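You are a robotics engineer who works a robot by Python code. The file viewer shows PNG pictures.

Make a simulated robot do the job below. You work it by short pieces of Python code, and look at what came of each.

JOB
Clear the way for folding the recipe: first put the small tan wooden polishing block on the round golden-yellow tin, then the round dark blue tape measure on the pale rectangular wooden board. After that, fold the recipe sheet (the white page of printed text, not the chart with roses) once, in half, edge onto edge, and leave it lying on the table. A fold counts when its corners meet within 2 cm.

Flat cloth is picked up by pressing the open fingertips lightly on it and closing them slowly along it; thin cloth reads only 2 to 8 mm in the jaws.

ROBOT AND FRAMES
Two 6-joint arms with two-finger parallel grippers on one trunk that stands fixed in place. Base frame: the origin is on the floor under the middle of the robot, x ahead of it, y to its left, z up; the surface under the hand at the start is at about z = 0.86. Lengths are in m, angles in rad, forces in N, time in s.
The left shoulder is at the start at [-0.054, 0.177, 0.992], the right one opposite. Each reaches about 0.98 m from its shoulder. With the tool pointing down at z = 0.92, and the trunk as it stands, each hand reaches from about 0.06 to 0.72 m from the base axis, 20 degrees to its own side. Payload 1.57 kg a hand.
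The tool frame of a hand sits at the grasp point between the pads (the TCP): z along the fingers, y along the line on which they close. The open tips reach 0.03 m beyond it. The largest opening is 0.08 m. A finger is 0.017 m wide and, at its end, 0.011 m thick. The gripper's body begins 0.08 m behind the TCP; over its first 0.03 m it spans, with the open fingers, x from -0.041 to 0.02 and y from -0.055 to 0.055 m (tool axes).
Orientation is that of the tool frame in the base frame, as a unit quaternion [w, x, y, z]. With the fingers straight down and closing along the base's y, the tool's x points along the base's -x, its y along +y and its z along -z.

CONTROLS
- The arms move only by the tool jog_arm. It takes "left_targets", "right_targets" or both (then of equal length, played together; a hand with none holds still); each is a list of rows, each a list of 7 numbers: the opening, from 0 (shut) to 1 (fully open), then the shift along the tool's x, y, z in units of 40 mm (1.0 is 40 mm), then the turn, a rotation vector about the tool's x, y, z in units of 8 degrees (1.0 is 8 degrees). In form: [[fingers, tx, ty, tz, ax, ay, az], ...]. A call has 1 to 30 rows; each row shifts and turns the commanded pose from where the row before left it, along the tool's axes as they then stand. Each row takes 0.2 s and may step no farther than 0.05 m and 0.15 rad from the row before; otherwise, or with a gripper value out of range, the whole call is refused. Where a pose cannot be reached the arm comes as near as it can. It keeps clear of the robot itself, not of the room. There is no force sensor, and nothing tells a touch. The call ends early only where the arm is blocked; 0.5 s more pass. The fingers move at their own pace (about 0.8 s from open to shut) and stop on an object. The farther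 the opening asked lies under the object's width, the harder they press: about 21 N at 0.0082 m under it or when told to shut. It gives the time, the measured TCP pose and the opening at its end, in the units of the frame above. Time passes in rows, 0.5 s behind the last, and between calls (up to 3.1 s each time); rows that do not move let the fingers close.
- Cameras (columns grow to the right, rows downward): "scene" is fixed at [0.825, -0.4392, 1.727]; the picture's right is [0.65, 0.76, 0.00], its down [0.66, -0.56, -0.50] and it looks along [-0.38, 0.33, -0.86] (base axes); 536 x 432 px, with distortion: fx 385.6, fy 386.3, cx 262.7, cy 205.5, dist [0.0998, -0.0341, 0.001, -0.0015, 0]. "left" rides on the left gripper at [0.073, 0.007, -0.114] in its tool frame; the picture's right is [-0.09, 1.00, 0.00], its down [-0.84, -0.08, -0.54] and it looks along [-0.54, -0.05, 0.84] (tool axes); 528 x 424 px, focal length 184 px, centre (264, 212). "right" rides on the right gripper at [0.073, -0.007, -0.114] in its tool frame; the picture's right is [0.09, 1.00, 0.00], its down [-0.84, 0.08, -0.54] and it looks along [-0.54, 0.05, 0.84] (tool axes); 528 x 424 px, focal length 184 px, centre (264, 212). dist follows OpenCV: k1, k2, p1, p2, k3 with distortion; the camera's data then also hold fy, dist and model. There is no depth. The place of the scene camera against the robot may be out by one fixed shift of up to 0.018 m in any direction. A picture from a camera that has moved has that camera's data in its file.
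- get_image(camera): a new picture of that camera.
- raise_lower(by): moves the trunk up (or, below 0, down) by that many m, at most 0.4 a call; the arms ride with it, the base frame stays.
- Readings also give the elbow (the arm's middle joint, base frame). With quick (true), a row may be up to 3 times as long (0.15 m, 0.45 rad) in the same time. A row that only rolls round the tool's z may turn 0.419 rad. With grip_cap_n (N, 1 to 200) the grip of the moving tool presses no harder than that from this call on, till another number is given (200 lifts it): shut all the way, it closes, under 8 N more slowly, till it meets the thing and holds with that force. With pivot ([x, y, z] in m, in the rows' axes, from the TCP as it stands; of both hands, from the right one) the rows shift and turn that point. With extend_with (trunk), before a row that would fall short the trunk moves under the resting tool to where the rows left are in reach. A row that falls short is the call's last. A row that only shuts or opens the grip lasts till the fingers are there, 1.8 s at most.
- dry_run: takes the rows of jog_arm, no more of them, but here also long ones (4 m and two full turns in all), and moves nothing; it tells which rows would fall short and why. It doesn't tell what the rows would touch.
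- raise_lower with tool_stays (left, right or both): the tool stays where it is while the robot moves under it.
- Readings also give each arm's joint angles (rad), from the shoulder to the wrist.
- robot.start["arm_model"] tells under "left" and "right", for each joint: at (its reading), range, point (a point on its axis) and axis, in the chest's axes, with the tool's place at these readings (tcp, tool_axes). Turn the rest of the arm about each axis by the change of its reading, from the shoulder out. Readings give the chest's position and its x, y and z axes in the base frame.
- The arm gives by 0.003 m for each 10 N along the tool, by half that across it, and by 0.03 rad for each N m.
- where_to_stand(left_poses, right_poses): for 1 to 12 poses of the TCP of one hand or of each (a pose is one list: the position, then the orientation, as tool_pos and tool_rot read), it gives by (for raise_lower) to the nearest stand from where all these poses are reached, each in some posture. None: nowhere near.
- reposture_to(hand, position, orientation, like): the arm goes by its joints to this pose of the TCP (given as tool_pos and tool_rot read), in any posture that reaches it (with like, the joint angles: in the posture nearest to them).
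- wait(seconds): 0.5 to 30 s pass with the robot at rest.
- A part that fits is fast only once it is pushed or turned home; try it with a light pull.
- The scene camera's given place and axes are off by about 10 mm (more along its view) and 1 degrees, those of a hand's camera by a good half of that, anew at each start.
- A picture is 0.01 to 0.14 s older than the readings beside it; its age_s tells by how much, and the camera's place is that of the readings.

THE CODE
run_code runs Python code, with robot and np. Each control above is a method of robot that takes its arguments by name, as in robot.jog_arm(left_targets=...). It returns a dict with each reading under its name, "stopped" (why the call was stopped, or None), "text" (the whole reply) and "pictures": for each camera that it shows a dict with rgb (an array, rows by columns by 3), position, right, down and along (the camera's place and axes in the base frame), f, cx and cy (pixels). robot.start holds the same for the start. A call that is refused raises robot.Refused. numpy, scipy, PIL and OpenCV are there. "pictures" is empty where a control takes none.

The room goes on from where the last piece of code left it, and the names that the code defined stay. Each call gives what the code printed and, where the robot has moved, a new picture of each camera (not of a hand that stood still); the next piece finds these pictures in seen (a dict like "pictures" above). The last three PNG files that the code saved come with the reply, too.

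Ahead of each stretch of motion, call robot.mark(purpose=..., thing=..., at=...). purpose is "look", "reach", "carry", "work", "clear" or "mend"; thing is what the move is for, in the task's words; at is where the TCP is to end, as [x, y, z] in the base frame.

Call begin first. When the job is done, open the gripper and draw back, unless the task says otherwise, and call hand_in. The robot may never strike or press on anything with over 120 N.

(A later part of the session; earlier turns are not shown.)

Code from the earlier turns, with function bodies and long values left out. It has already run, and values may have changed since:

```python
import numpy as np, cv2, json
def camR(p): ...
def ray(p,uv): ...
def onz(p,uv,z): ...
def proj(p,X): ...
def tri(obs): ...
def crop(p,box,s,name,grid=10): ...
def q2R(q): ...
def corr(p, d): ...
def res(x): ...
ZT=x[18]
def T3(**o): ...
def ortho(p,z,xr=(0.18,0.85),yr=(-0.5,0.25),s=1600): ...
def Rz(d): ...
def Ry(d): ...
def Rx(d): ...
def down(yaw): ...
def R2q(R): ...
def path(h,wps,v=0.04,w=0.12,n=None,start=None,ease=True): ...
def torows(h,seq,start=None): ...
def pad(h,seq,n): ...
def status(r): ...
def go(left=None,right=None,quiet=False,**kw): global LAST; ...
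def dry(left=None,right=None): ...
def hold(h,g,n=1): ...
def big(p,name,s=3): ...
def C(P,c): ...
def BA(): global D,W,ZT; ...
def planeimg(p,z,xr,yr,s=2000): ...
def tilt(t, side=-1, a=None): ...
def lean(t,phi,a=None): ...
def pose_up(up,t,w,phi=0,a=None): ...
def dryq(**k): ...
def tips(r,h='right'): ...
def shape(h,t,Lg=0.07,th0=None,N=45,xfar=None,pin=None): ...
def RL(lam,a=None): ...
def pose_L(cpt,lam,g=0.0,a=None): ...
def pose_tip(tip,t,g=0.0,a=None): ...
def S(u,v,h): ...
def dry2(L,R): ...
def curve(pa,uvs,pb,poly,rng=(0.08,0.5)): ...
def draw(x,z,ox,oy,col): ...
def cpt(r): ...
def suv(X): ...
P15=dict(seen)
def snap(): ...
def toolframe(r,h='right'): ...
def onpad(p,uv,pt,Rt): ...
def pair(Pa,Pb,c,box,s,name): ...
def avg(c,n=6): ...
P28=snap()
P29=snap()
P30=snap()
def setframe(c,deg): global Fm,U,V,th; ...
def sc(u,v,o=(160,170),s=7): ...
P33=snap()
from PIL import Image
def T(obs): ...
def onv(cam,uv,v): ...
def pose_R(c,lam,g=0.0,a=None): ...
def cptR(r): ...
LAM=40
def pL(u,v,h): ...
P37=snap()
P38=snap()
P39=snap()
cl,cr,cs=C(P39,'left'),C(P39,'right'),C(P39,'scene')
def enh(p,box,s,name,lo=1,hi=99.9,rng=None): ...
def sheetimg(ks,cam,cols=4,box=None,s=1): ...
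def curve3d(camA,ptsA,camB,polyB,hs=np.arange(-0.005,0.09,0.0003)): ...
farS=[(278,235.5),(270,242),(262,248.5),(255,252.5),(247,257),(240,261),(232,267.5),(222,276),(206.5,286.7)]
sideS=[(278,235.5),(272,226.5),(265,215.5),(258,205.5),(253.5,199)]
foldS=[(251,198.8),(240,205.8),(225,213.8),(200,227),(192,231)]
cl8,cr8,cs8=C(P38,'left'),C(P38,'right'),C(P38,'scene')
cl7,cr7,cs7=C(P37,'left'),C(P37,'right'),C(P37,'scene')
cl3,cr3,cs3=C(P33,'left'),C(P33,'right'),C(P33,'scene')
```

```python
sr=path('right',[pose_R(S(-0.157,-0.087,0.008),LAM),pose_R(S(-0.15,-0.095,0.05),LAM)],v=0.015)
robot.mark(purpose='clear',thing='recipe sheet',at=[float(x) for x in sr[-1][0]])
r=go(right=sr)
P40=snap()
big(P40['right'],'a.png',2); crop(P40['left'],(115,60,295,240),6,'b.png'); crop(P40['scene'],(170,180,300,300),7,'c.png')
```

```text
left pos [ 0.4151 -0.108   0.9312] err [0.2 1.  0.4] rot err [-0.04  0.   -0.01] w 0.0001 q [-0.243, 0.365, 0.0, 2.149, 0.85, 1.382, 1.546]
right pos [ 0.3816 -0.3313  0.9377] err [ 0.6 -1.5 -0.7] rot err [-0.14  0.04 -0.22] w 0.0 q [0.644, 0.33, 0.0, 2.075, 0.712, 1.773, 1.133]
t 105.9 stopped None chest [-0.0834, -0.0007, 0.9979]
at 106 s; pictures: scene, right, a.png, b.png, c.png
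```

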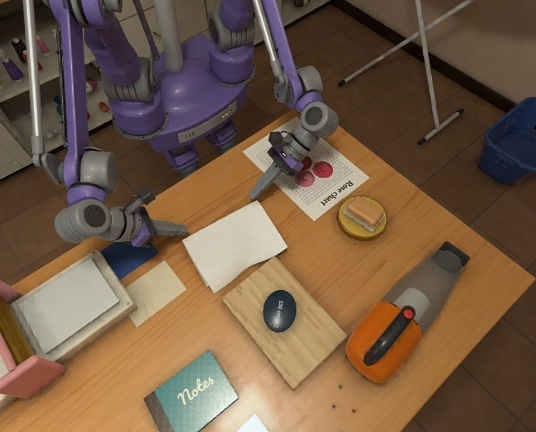

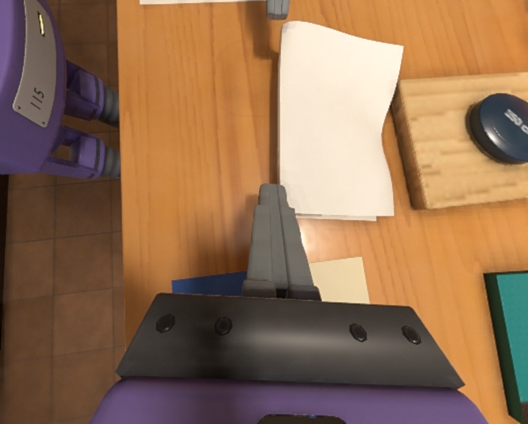

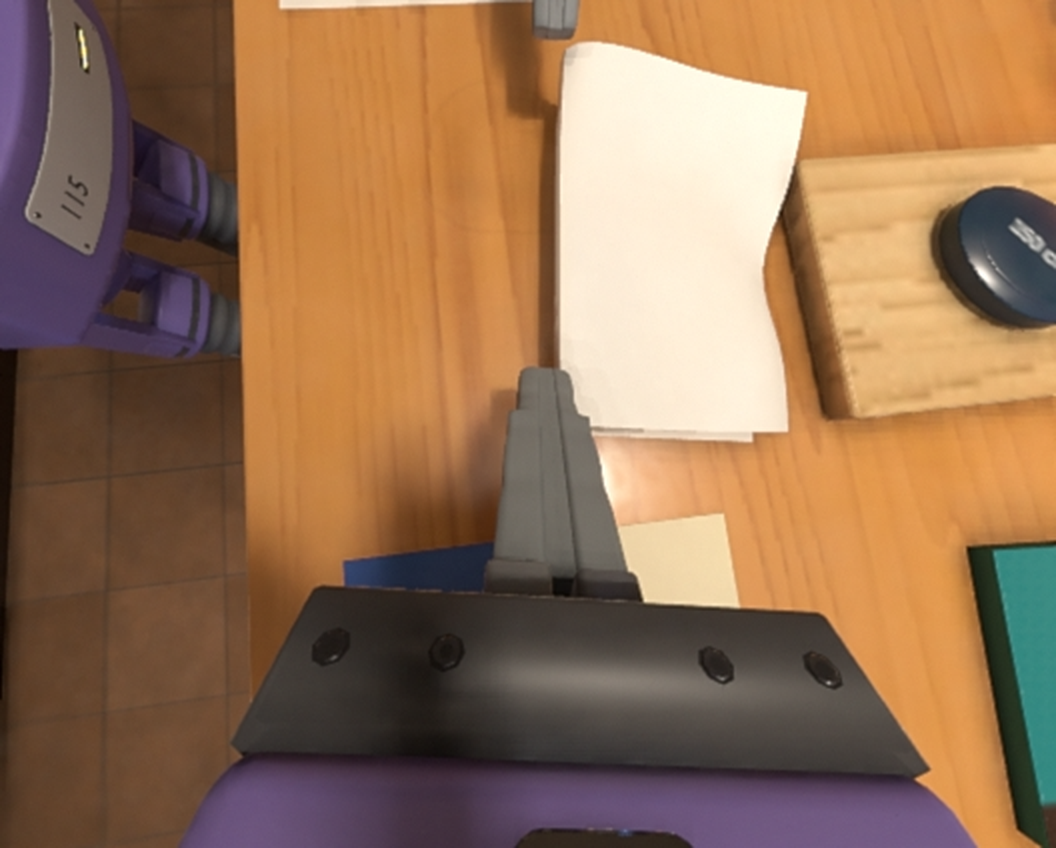

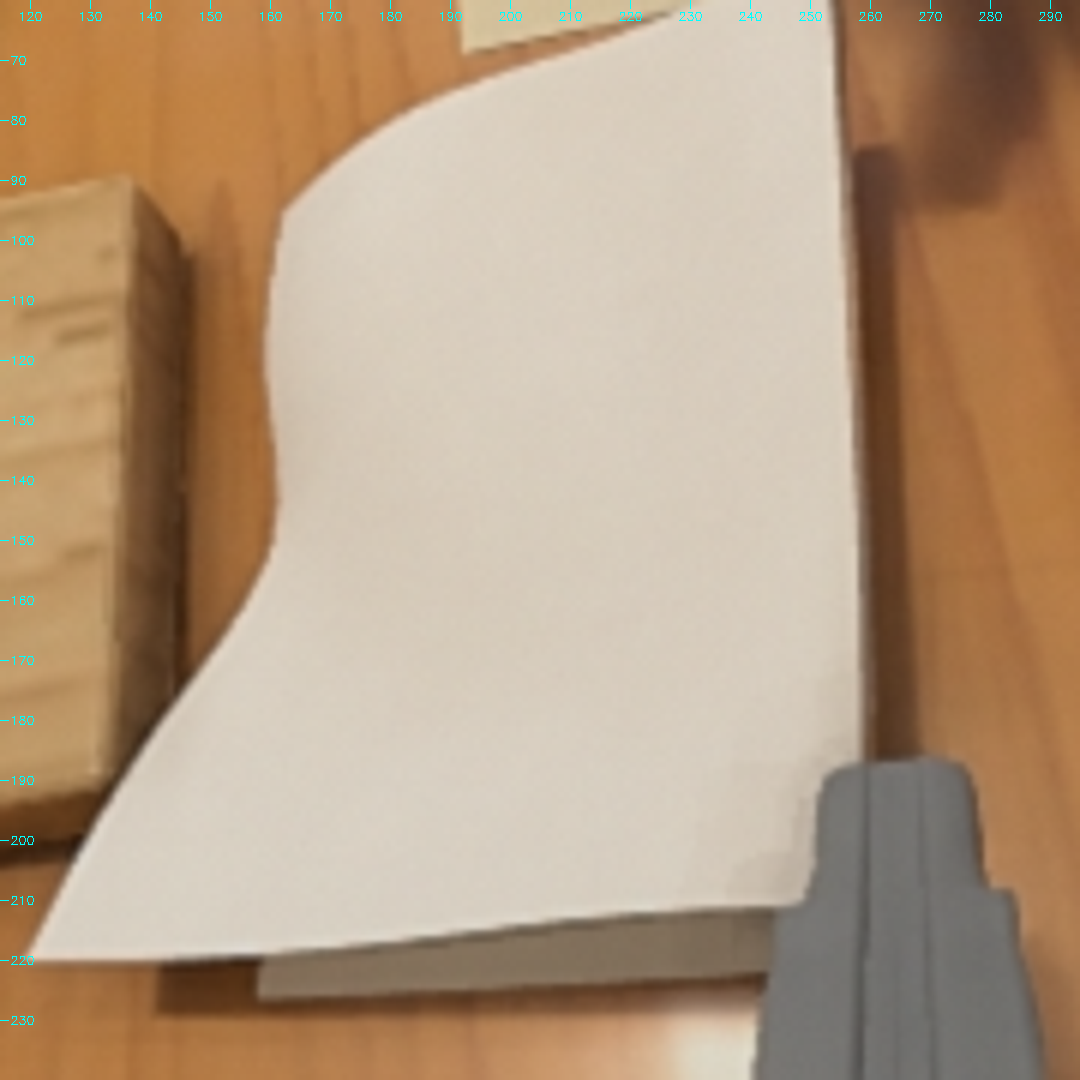

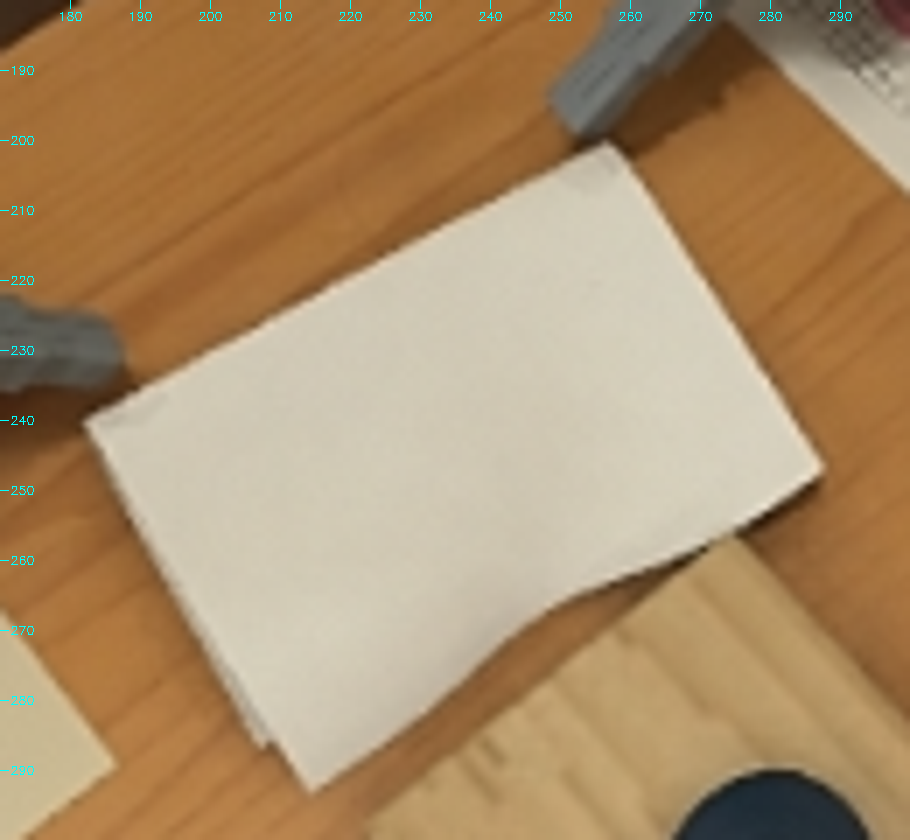

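```python
cl,cr,cs=C(P40,'left'),C(P40,'right'),C(P40,'scene')
crop(P40['right'],(265,10,415,110),7,'a.png'); crop(P40['right'],(265,150,415,240),7,'b.png'); crop(P40['left'],(150,40,290,120),7,'c.png')
print('topL',T([(cl,(119.5,220)),(cr,(403.3,46)),(cs,(287.6,246.8))]))
print('topR',T([(cl,(162,95.5)),(cr,(394,215.8)),(cs,(214.8,293.3))]))
print('botL',suv(onz(cl,(157.8,226.5),ZT+0.001)))
print('botR',T([(cr,(376,220.5)),(cs,(207,287))]),suv(onz(cr,(376,220.5),ZT+0.001)))
print('side',curve3d(cl,[(140,220),(160,219),(180,217),(200,214.5),(225,212),(248,210.8)],cr,[(403.3,46),(380,42.5),(360,38),(340,32),(320,25),(305,21.5),(295,20.5),(286,22.5),(282,28),(281,40)]))
```

```text
topL (array([0.0005, 0.1079, 0.0263]), ([array([-0.9, -0.3]), array([-1.1, -0.1]), array([0. , 0.2])],))
topR (array([ 0.0055, -0.0923, -0.0005]), ([array([-0.8,  0.2]), array([-0.7, -0.5]), array([-0.5,  0.1])],))
botL [-0.0261  0.1099  0.0007]
botR (array([-0.0164, -0.1003,  0.0001]), ([array([0. , 0.1]), array([ 0., -0.])],)) [-0.0168 -0.1003  0.0007]
side [[-0.0234  0.1088  0.0265  0.1045]
 [-0.0462  0.1087  0.0286  0.1939]
 [-0.0688  0.1079  0.0319  0.1302]
 [-0.0909  0.1071  0.0364  0.1929]
 [-0.1165  0.1064  0.0406  0.1981]
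 [-0.1379  0.1054  0.0397  0.0837]]
at 106 s; pictures: a.png, b.png, c.png
```

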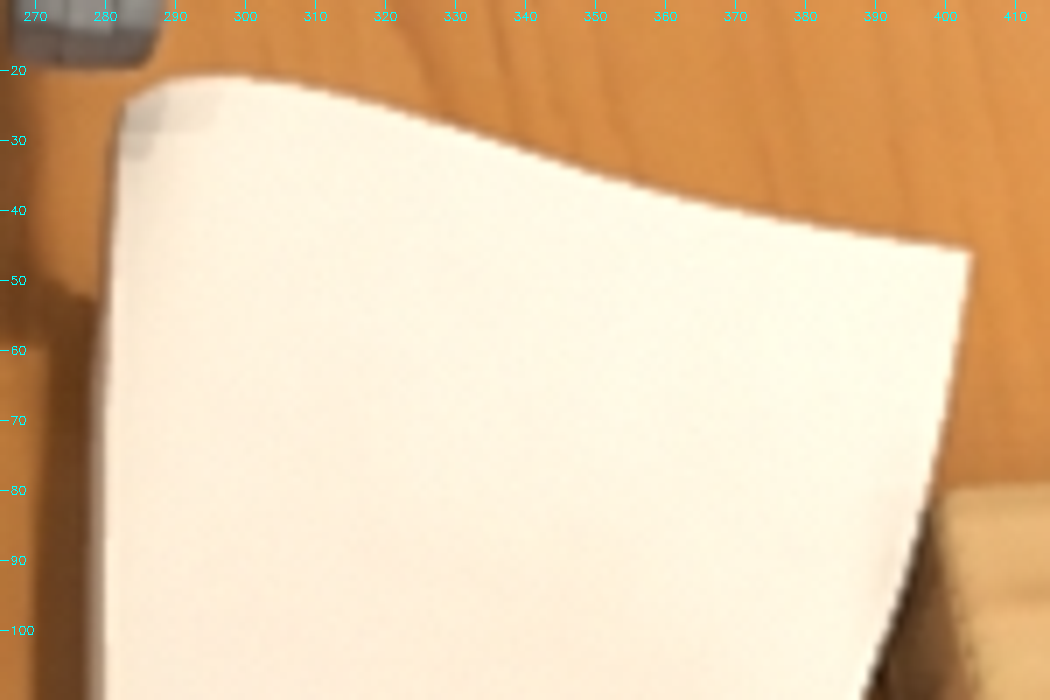

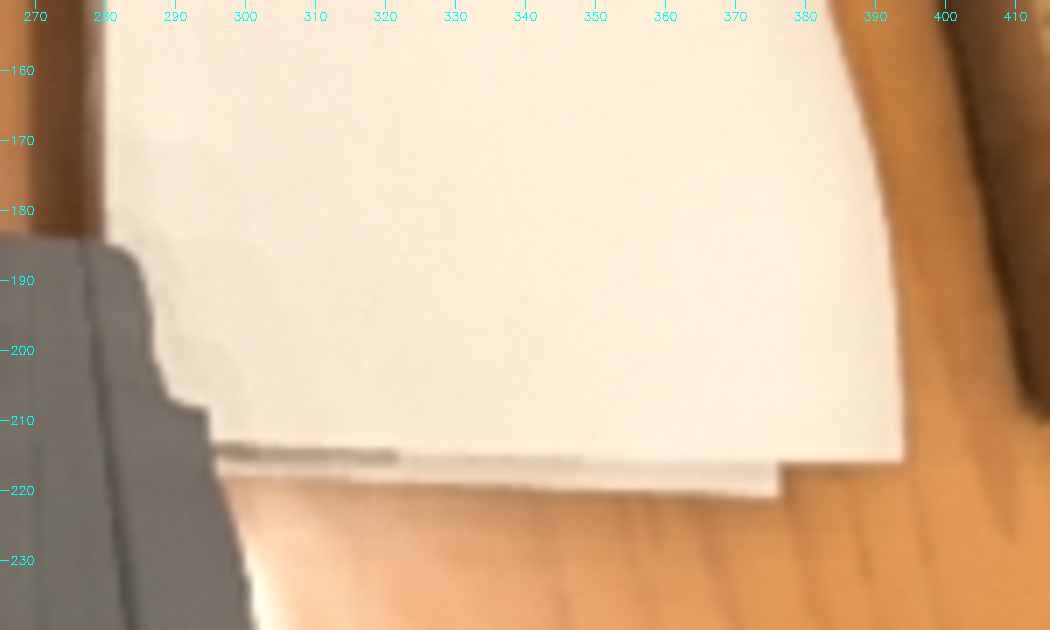

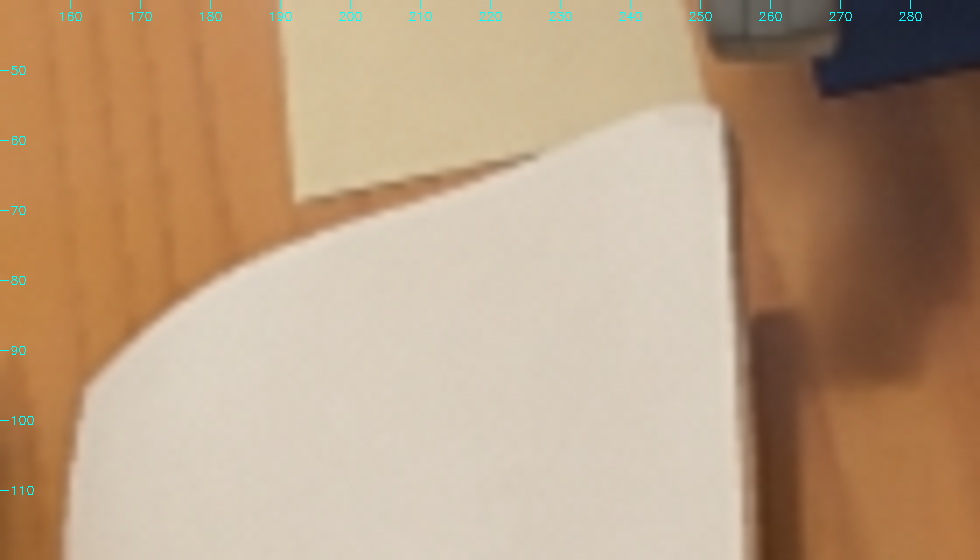

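```python
print(suv(onz(cl,(243,222),ZT+0.001)))
for uv in [(162,95.5),(170,87),(180,80),(190,75),(200,71.5),(213,67),(227,62),(243,54.7),(252.5,56)]: print(uv,onv(cl,uv,-0.096))
crop(P30['left'],(165,20,320,215),5,'a.png')
crop(P29['left'],(200,0,420,290),4,'b.png')
crop(P15['left'],(90,0,400,240),4,'c.png')
```

```text
[-0.1262  0.1061  0.0007]
(162, 95.5) [ 0.0066 -0.096  -0.0033]
(170, 87) [-0.0132 -0.096   0.0091]
(180, 80) [-0.033  -0.096   0.0182]
(190, 75) [-0.0502 -0.096   0.024 ]
(200, 71.5) [-0.0657 -0.096   0.0276]
(213, 67) [-0.085 -0.096  0.032]
(227, 62) [-0.1049 -0.096   0.0367]
(243, 54.7) [-0.1269 -0.096   0.0437]
(252.5, 56) [-0.1384 -0.096   0.0414]
at 106 s; pictures: a.png, b.png, c.png
```

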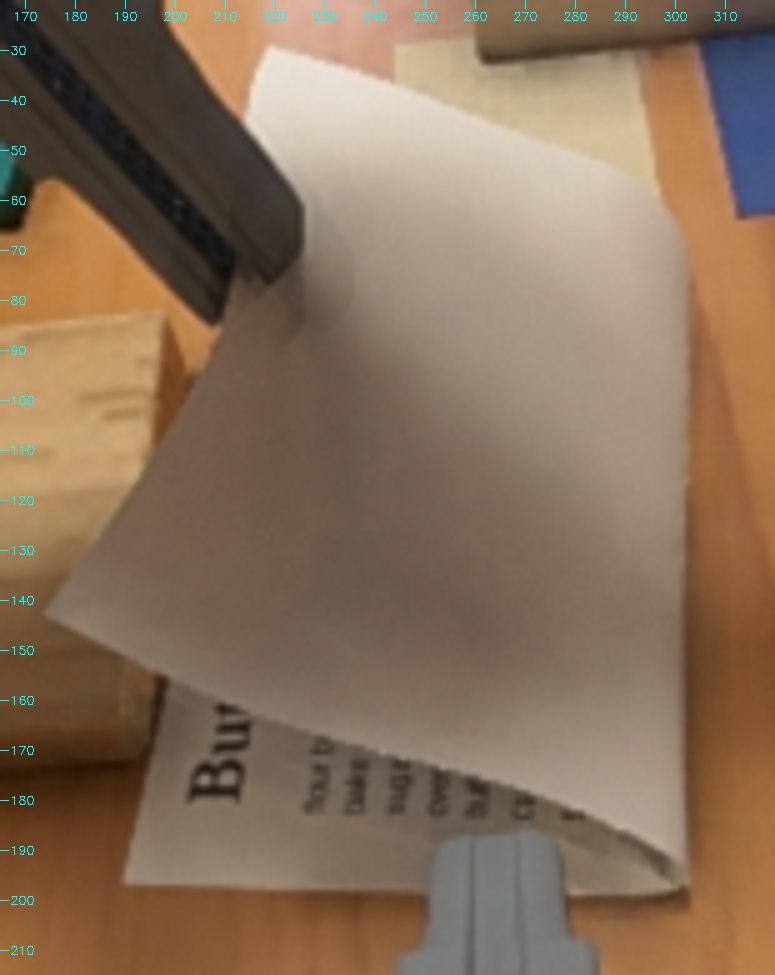

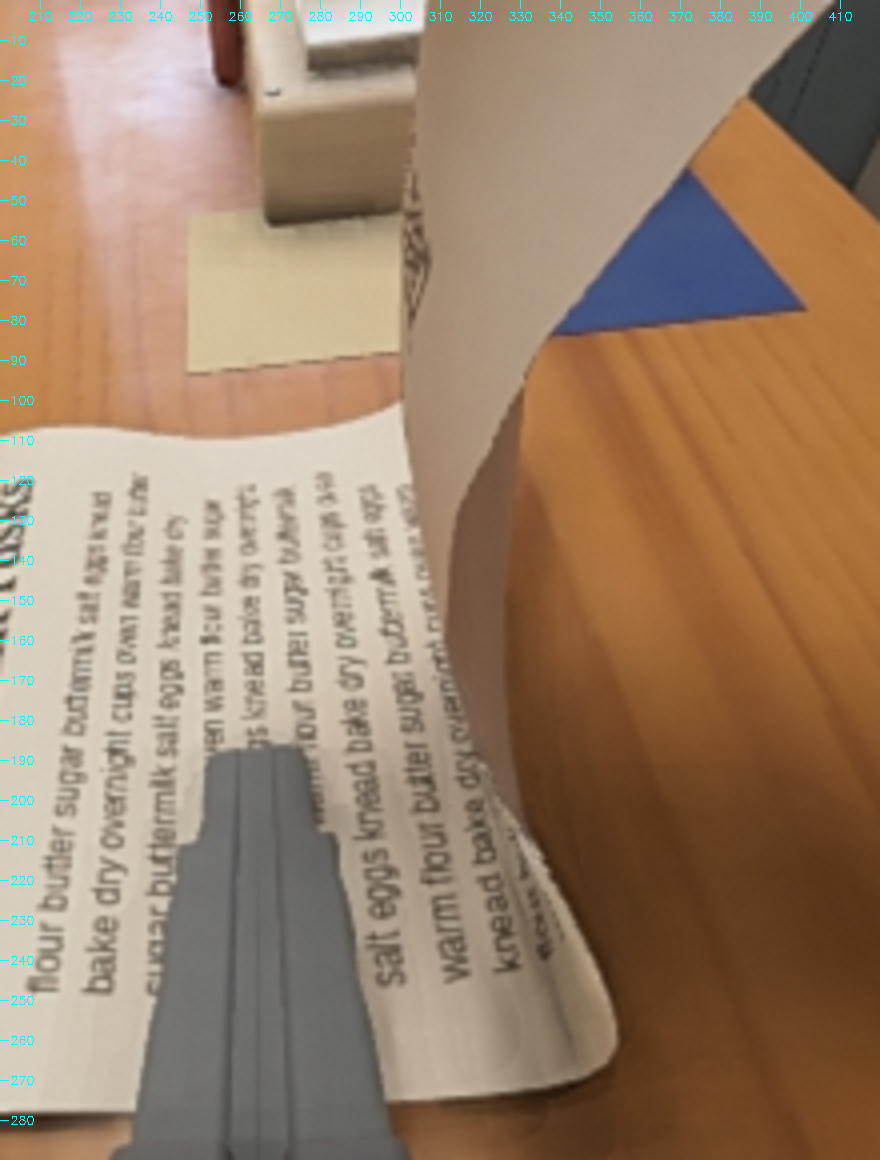

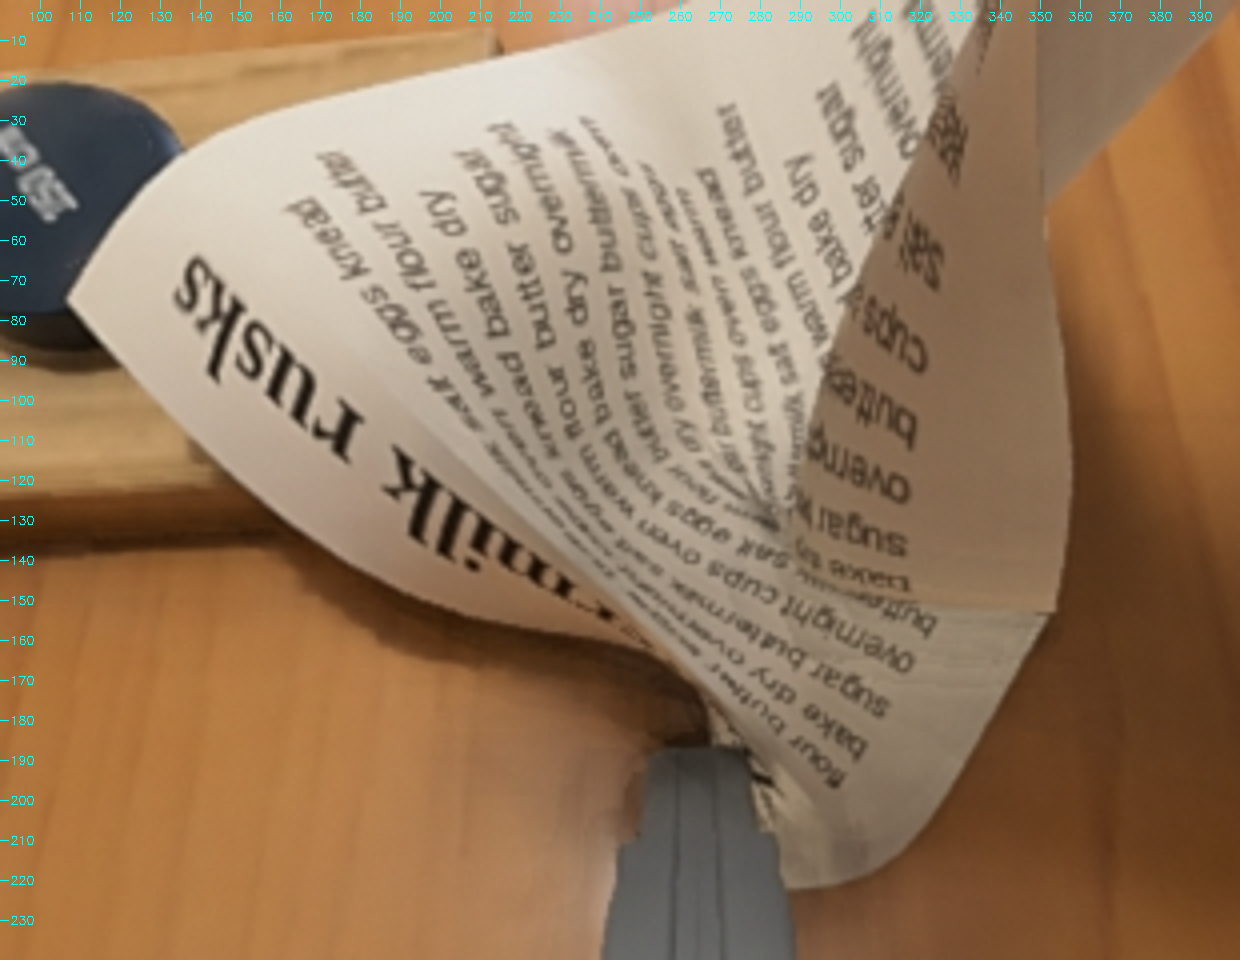

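```python
def enh2(p,box,s,sig=1.2,pc=(2,99.5)):
    x0,y0,x1,y1=box
    a=p['rgb'][y0:y1,x0:x1].astype('f4'); g=a[...,2]
    m=(a[...,2]>0.72*a[...,0])&(a[...,2]>130); m=cv2.erode(m.astype('u1'),np.ones((3,3)))>0
    gs=cv2.GaussianBlur(g*m,(0,0),sig)/np.maximum(cv2.GaussianBlur(m.astype('f4'),(0,0),sig),1e-3)
    lo,hi=np.percentile(gs[m],pc); o=np.clip((gs-lo)/(hi-lo),0,1)
    o=cv2.applyColorMap((o*255).astype('u1'),cv2.COLORMAP_VIRIDIS)[...,::-1].copy(); o[~m]=0
    return cv2.resize(o,None,fx=s,fy=s,interpolation=cv2.INTER_LINEAR)
Image.fromarray(np.hstack([enh2(P['scene'],(175,190,295,300),5,0.8,(8,99)) for P in (P37,P39,P40)])).save('a.png')
Image.fromarray(np.hstack([enh2(P['right'],(250,0,450,240),3,1.5,(12,99)) for P in (P37,P38,P40)])).save('b.png')
Image.fromarray(np.hstack([enh2(P['left'],(90,45,290,285),3,1.5,(12,99)) for P in (P37,P39,P40)])).save('c.png')
```

```text
at 106 s; pictures: a.png, b.png, c.png
```

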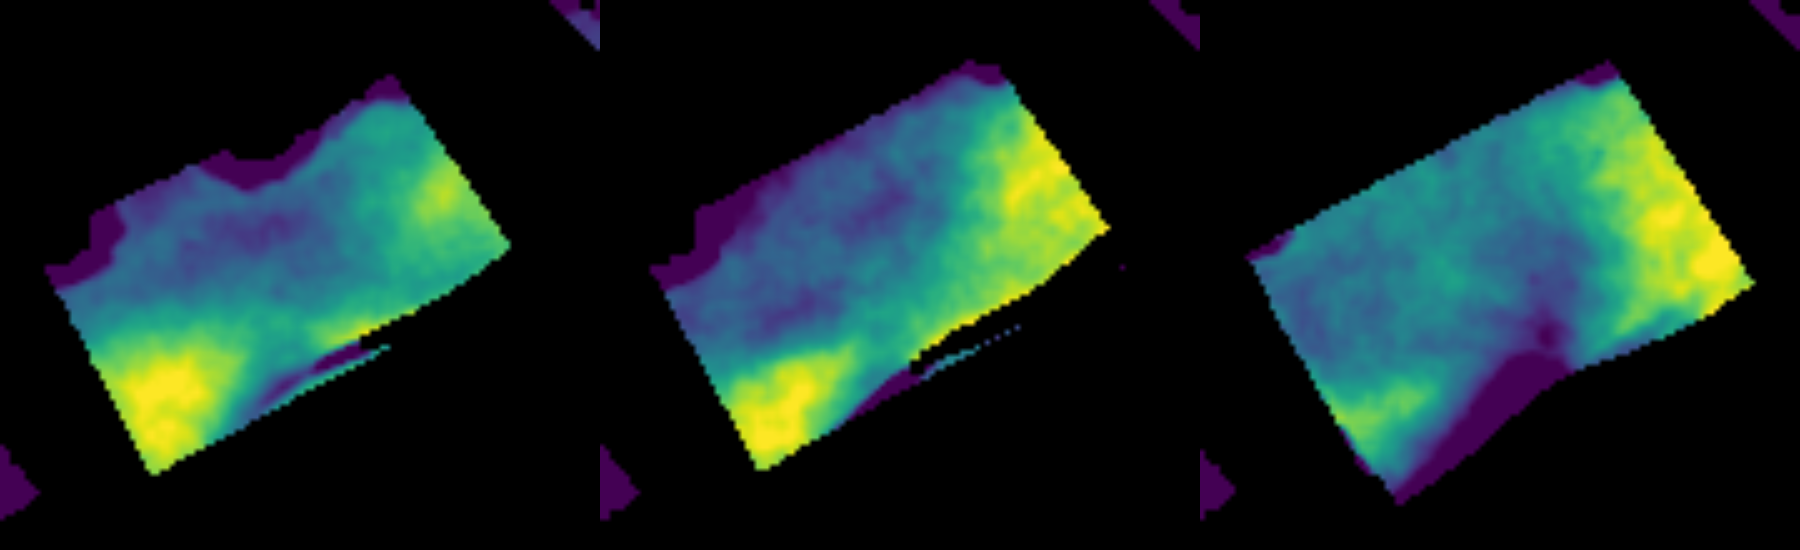

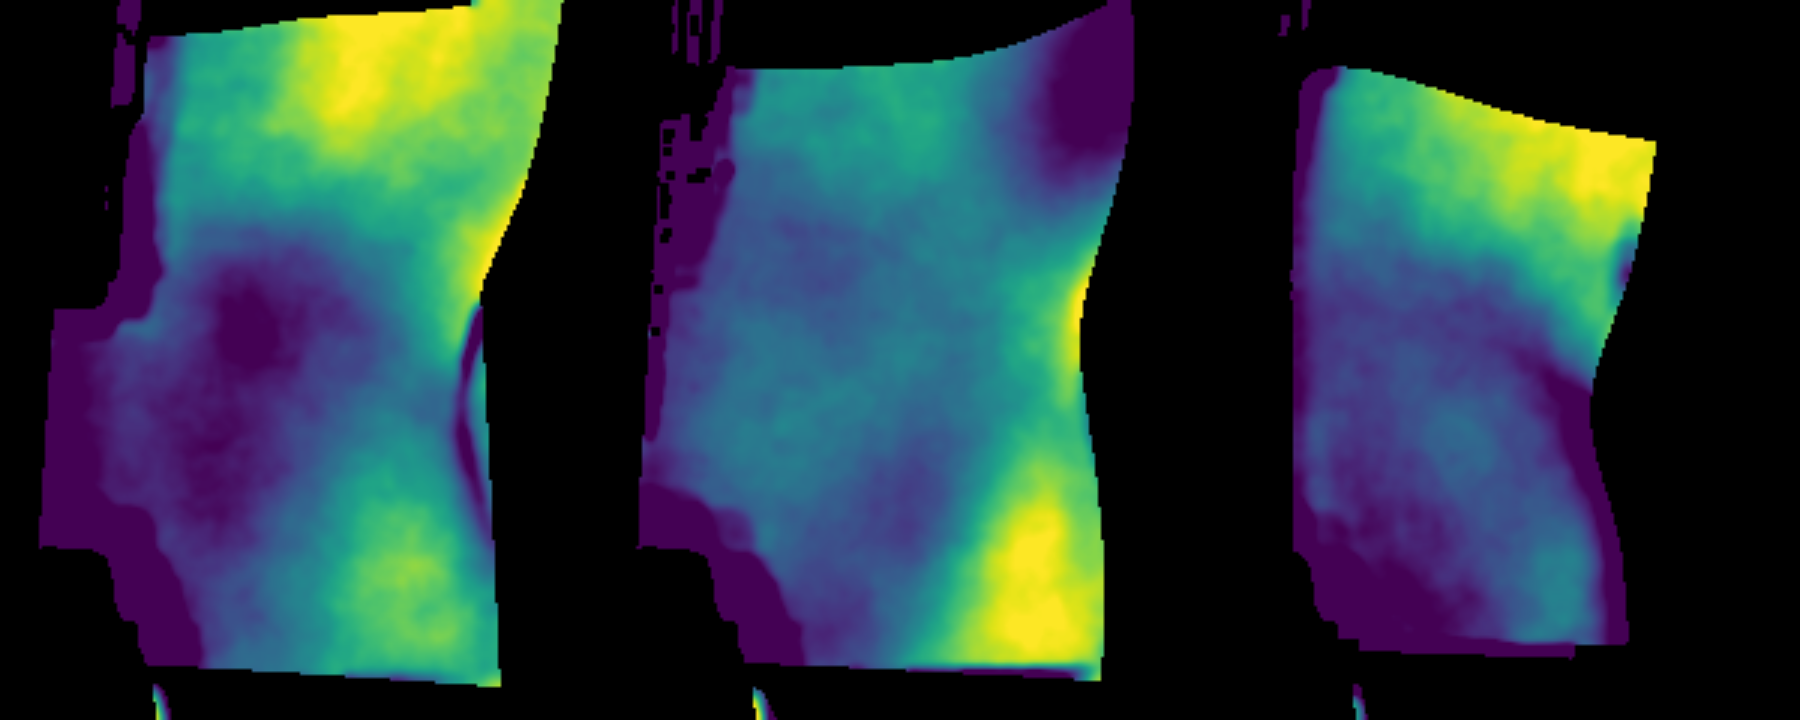

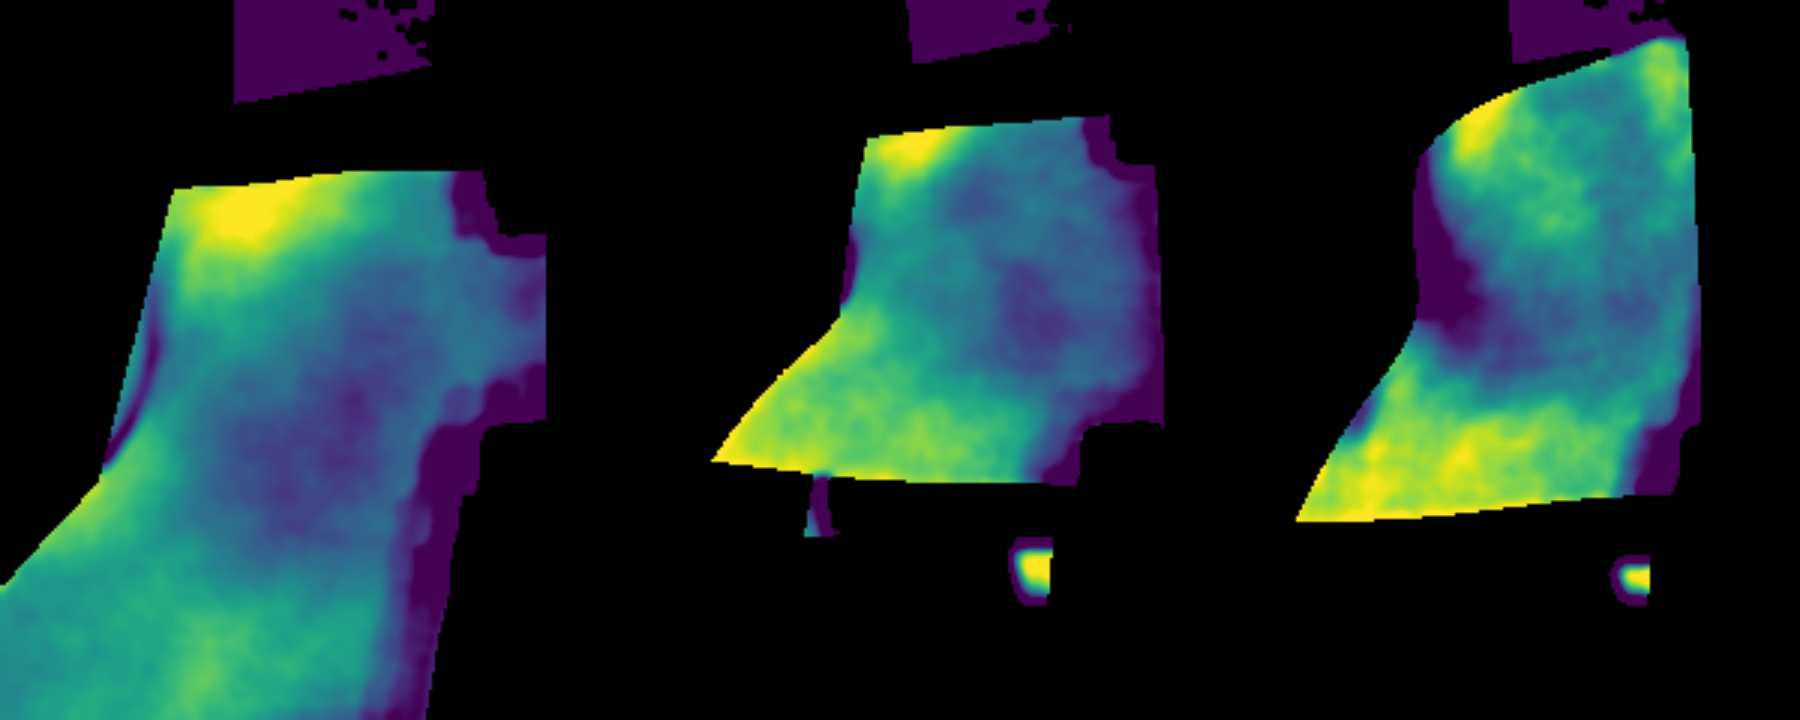

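```python
import time
from scipy.optimize import minimize
class Sheet:
    def __init__(s,nu=8,nv=6,diag=1,Lu=0.297,Lv=0.21):
        s.nu,s.nv=nu,nv; s.du,s.dv=Lu/nu,Lv/nv
        I=lambda i,j:i*(nv+1)+j; s.I=I
        s.X0=np.array([[-i*s.du,-Lv/2+j*s.dv,0] for i in range(nu+1) for j in range(nv+1)])
        F=[]
        for i in range(nu):
            for j in range(nv):
                a,b,c,d=I(i,j),I(i+1,j),I(i+1,j+1),I(i,j+1)
                dg=diag if diag in(1,-1) else (1 if (i+j)%2==0 else -1)*(1 if diag==2 else -1)
                F+= [(a,c,b),(a,d,c)] if dg==1 else [(a,d,b),(b,d,c)]
        s.F=np.array(F); E={}
        for f in F:
            for k in range(3): E.setdefault(tuple(sorted((f[k],f[(k+1)%3]))),[]).append((f[k],f[(k+1)%3],f[(k+2)%3]))
        s.E=np.array(list(E)); s.l0=np.linalg.norm(s.X0[s.E[:,0]]-s.X0[s.E[:,1]],axis=1)
        s.H=np.array([(v[0][0],v[0][1],v[0][2],v[1][2]) for v in E.values() if len(v)==2])
        le=np.linalg.norm(s.X0[s.H[:,0]]-s.X0[s.H[:,1]],axis=1); s.kw=le**2/(s.du*s.dv)
        s.r=np.zeros(len(s.H)); s.m=np.ones(len(s.X0))/len(s.X0); s.row=np.arange(len(s.X0))//(nv+1); s.col=np.arange(len(s.X0))%(nv+1)
        s.ks=3e4; s.kc=2e4; s.B=0.046**3/ (0.297*0.21); s.law='lin'; s.pins=[]; s.caps=[]
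    def rowh(s,i): return (s.row[s.H[:,0]]==i)&(s.row[s.H[:,1]]==i)
    def edge(s,a,b): return np.where((s.E[:,0]==min(a,b))&(s.E[:,1]==max(a,b)))[0]
    def ang(s,X,grad=False):
        x0,x1,x2,x3=[X[s.H[:,k]] for k in range(4)]
        e=x1-x0; le=np.linalg.norm(e,axis=1); n1=np.cross(e,x2-x0); n2=np.cross(x3-x0,e)
        a1=(n1*n1).sum(1); a2=(n2*n2).sum(1)
        t=np.arctan2((np.cross(n2,n1)*e).sum(1)/le,(n1*n2).sum(1)); t=np.where(t<-2.2,t+2*np.pi,t)
        if not grad: return t
        g2=n1*(le/a1)[:,None]; g3=n2*(le/a2)[:,None]
        w2=(((x2-x0)*e).sum(1)/le**2)[:,None]; w3=(((x3-x0)*e).sum(1)/le**2)[:,None]
        return t,(-(1-w2)*g2-(1-w3)*g3,-w2*g2-w3*g3,g2,g3)
    def eg(s,x):
        X=x.reshape(-1,3); G=np.zeros_like(X)
        d=X[s.E[:,0]]-X[s.E[:,1]]; l=np.linalg.norm(d,axis=1); f=s.ks*(l-s.l0); En=0.5*(f*(l-s.l0)).sum()
        g=d*(f/l)[:,None]; np.add.at(G,s.E[:,0],g); np.add.at(G,s.E[:,1],-g)
        t,gs=s.ang(X,True); k=s.B*s.kw; dt=t-s.r
        if s.law=='lin': En+=0.5*(k*dt*dt).sum(); M=k*dt
        elif s.law=='sin': En+=(k*(1-np.cos(dt))).sum(); M=k*np.sin(dt)
        else: En+=(4*k*(1-np.cos(dt/2))).sum(); M=2*k*np.sin(dt/2)
        for q in range(4): np.add.at(G,s.H[:,q],gs[q]*M[:,None])
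        En+=(s.m*X[:,2]).sum(); G[:,2]+=s.m
        fl=np.where(s.row>s.nu/2,0.002,0.0); p=np.minimum(X[:,2]-fl,0); En+=0.5*s.kc*(p*p).sum(); G[:,2]+=s.kc*p
        for i,tg,w in s.pins:
            dd=(X[i]-tg); En+=0.5*(w*dd*dd).sum(); G[i]+=w*dd
        for i,hh in s.caps:
            p=max(X[i,2]-hh,0); En+=0.5*s.kc*p*p; G[i,2]+=s.kc*p
        return En*100,G.ravel()*100
    def solve(s,X,it=6000):
        sc=1e-3
        def f(y):
            e,g=s.eg(y*sc); return e*1e3,g*sc*1e3
        r=minimize(f,X.ravel()/sc,jac=True,method='L-BFGS-B',options=dict(maxiter=it,maxfun=it*2,maxcor=40,ftol=1e-14,gtol=1e-5)); s.En=r.fun; s.nit=r.nit
        return r.x.reshape(-1,3)*sc
    def prof(s,angs):
        a=np.pi-np.radians(np.cumsum([0]+list(angs))); P=np.vstack([[0,0],np.cumsum(np.stack([np.cos(a),np.sin(a)],1)*s.du,0)])
        X=s.X0.copy(); X[:,0]=P[s.row,0]; X[:,2]=P[s.row,1]; return X
    def rep(s,X):
        t=np.degrees(s.ang(X)); I=s.I; n=s.nu
        return dict(ang=[int(t[s.rowh(i)].mean()) for i in range(1,n)],dR=np.round((X[I(n,0)]-X[I(0,0)])*1e3).astype(int).tolist(),dL=np.round((X[I(n,s.nv)]-X[I(0,s.nv)])*1e3).astype(int).tolist(),dM=np.round((X[I(n,s.nv//2)]-X[I(0,s.nv//2)])*1e3).astype(int).tolist(),hf=np.round(X[s.row==n//2,2][[0,-1]]*1e3).astype(int).tolist(),E=round(s.En),it=s.nit)
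sh=Sheet(); X=sh.prof([0,0,70,110,10,0,0]); print(np.degrees(sh.ang(X))[sh.rowh(4)])
x=X.ravel()+np.random.randn(X.size)*1e-3; e,g=sh.eg(x); dx=np.random.randn(X.size)*1e-7; print((sh.eg(x+dx)[0]-sh.eg(x-dx)[0])/2,g@dx)
```

```text
[110. 110. 110. 110. 110. 110.]
-0.0002892847522275588 -0.0002892847504356393
at 106 s; pictures: none, as the robot has not moved
```

```python
def mk(Lg=0.05,r4=0,dent=0.0,diag=1,law='lin',nv=6,r3=0):
    s=Sheet(diag=diag,nv=nv); s.B=Lg**3/(0.297*0.21); s.law=law; s.r[s.rowh(4)]=np.radians(r4); s.r[s.rowh(3)]=np.radians(r3)
    if dent:
        Xd=s.X0.copy(); j=nv//2; Xd[s.I(8,j),0]+=dent
        l=np.linalg.norm(Xd[s.E[:,0]]-Xd[s.E[:,1]],axis=1); s.l0=np.minimum(s.l0,l)
    s.pins=[(s.I(0,0),s.X0[s.I(0,0)],np.array([10,10,0.])),(s.I(0,nv),s.X0[s.I(0,nv)],np.array([10,0,0.]))]
    return s
t0=time.time()
for Lg in [0.04,0.05,0.06]:
    for r4 in [0,70,120]:
        for dent in [0,0.012]:
            s=mk(Lg,r4,dent); X=s.prof([0,0,10,165,5,0,0])+np.random.randn(63,3)*2e-4; X=s.solve(X,2500); print(Lg,r4,dent,s.rep(X))
print(time.time()-t0)
```

```text
0.04 0 0 {'ang': [0, 0, 6, 117, 59, 2, -13], 'dR': [-2, 22, 2], 'dL': [-36, 19, 2], 'dM': [-19, 21, 2], 'hf': [15, 0], 'E': 2375, 'it': 2500}
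0.04 0 0.012 {'ang': [0, 0, 3, 107, 69, 2, -3], 'dR': [-6, 30, 2], 'dL': [-48, 21, 2], 'dM': [-38, 23, 7], 'hf': [11, 0], 'E': 2493, 'it': 2500}
0.04 70 0 {'ang': [0, 0, 2, 161, 22, -6, -2], 'dR': [0, 3, 2], 'dL': [-4, 3, 2], 'dM': [-2, 3, 2], 'hf': [5, 0], 'E': 1026, 'it': 2500}
0.04 70 0.012 {'ang': [0, 0, 2, 156, 24, 0, -5], 'dR': [0, 6, 2], 'dL': [-4, 1, 2], 'dM': [-16, 3, 5], 'hf': [5, 0], 'E': 1169, 'it': 2500}
0.04 120 0 {'ang': [0, 0, 0, 174, 7, -1, 0], 'dR': [0, 0, 2], 'dL': [0, 0, 2], 'dM': [0, 0, 2], 'hf': [0, 0], 'E': 372, 'it': 2500}
0.04 120 0.012 {'ang': [0, 0, 0, 167, 14, 0, -1], 'dR': [0, 3, 2], 'dL': [0, -2, 2], 'dM': [-14, 1, 6], 'hf': [1, 0], 'E': 569, 'it': 2500}
0.05 0 0 {'ang': [0, 1, 30, 83, 53, 13, -1], 'dR': [9, 40, 2], 'dL': [-49, 31, 2], 'dM': [-20, 36, 2], 'hf': [40, 8], 'E': 3713, 'it': 2500}
0.05 0 0.012 {'ang': [0, 3, 45, 82, 44, 1, 1], 'dR': [25, 45, 2], 'dL': [-28, 33, 2], 'dM': [-15, 35, 4], 'hf': [48, 14], 'E': 3950, 'it': 2500}
0.05 70 0 {'ang': [0, 0, 8, 144, 28, 0, -8], 'dR': [1, 7, 2], 'dL': [-9, 7, 2], 'dM': [-4, 7, 2], 'hf': [14, 0], 'E': 1690, 'it': 2500}
0.05 70 0.012 {'ang': [0, 0, 8, 144, 29, 0, -2], 'dR': [1, 10, 2], 'dL': [-7, 5, 2], 'dM': [-17, 7, 6], 'hf': [13, 0], 'E': 1963, 'it': 2500}
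0.05 120 0 {'ang': [0, 0, 1, 168, 12, -3, -1], 'dR': [0, 1, 2], 'dL': [-1, 1, 2], 'dM': [-1, 1, 2], 'hf': [3, 0], 'E': 611, 'it': 2500}
0.05 120 0.012 {'ang': [0, 0, 1, 164, 14, 1, -1], 'dR': [0, 4, 2], 'dL': [-1, -1, 2], 'dM': [-14, 1, 5], 'hf': [3, 0], 'E': 864, 'it': 2500}
0.06 0 0 {'ang': [0, 3, 37, 67, 49, 18, 4], 'dR': [15, 52, 2], 'dL': [-54, 40, 9], 'dM': [-21, 46, 4], 'hf': [50, 10], 'E': 5197, 'it': 2500}
0.06 0 0.012 {'ang': [0, 8, 49, 63, 39, 5, 1], 'dR': [40, 69, 2], 'dL': [-39, 48, 2], 'dM': [-10, 54, 11], 'hf': [58, 16], 'E': 5450, 'it': 2500}
0.06 70 0 {'ang': [0, 0, 17, 129, 29, 7, -1], 'dR': [3, 11, 2], 'dL': [-13, 10, 2], 'dM': [-5, 10, 2], 'hf': [22, 5], 'E': 2443, 'it': 2500}
0.06 70 0.012 {'ang': [0, 0, 19, 131, 31, 0, 0], 'dR': [4, 13, 2], 'dL': [-8, 7, 3], 'dM': [-17, 9, 2], 'hf': [23, 5], 'E': 2823, 'it': 2500}
0.06 120 0 {'ang': [0, 0, 5, 161, 14, 0, -4], 'dR': [1, 2, 2], 'dL': [-2, 2, 2], 'dM': [-1, 2, 2], 'hf': [8, 0], 'E': 901, 'it': 2500}
0.06 120 0.012 {'ang': [0, 0, 5, 157, 17, 0, 1], 'dR': [0, 5, 2], 'dL': [-2, 0, 2], 'dM': [-14, 3, 4], 'hf': [9, 0], 'E': 1320, 'it': 2500}
14.297395467758179
at 106 s; pictures: none, as the robot has not moved
```

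```python
crop(P28['left'],(350,0,528,200),6,'a.png')
crop(P28['scene'],(140,150,250,240),10,'b.png')
crop(P29['right'],(200,20,410,240),5,'c.png')
```

```text
at 106 s; pictures: a.png, b.png, c.png
```

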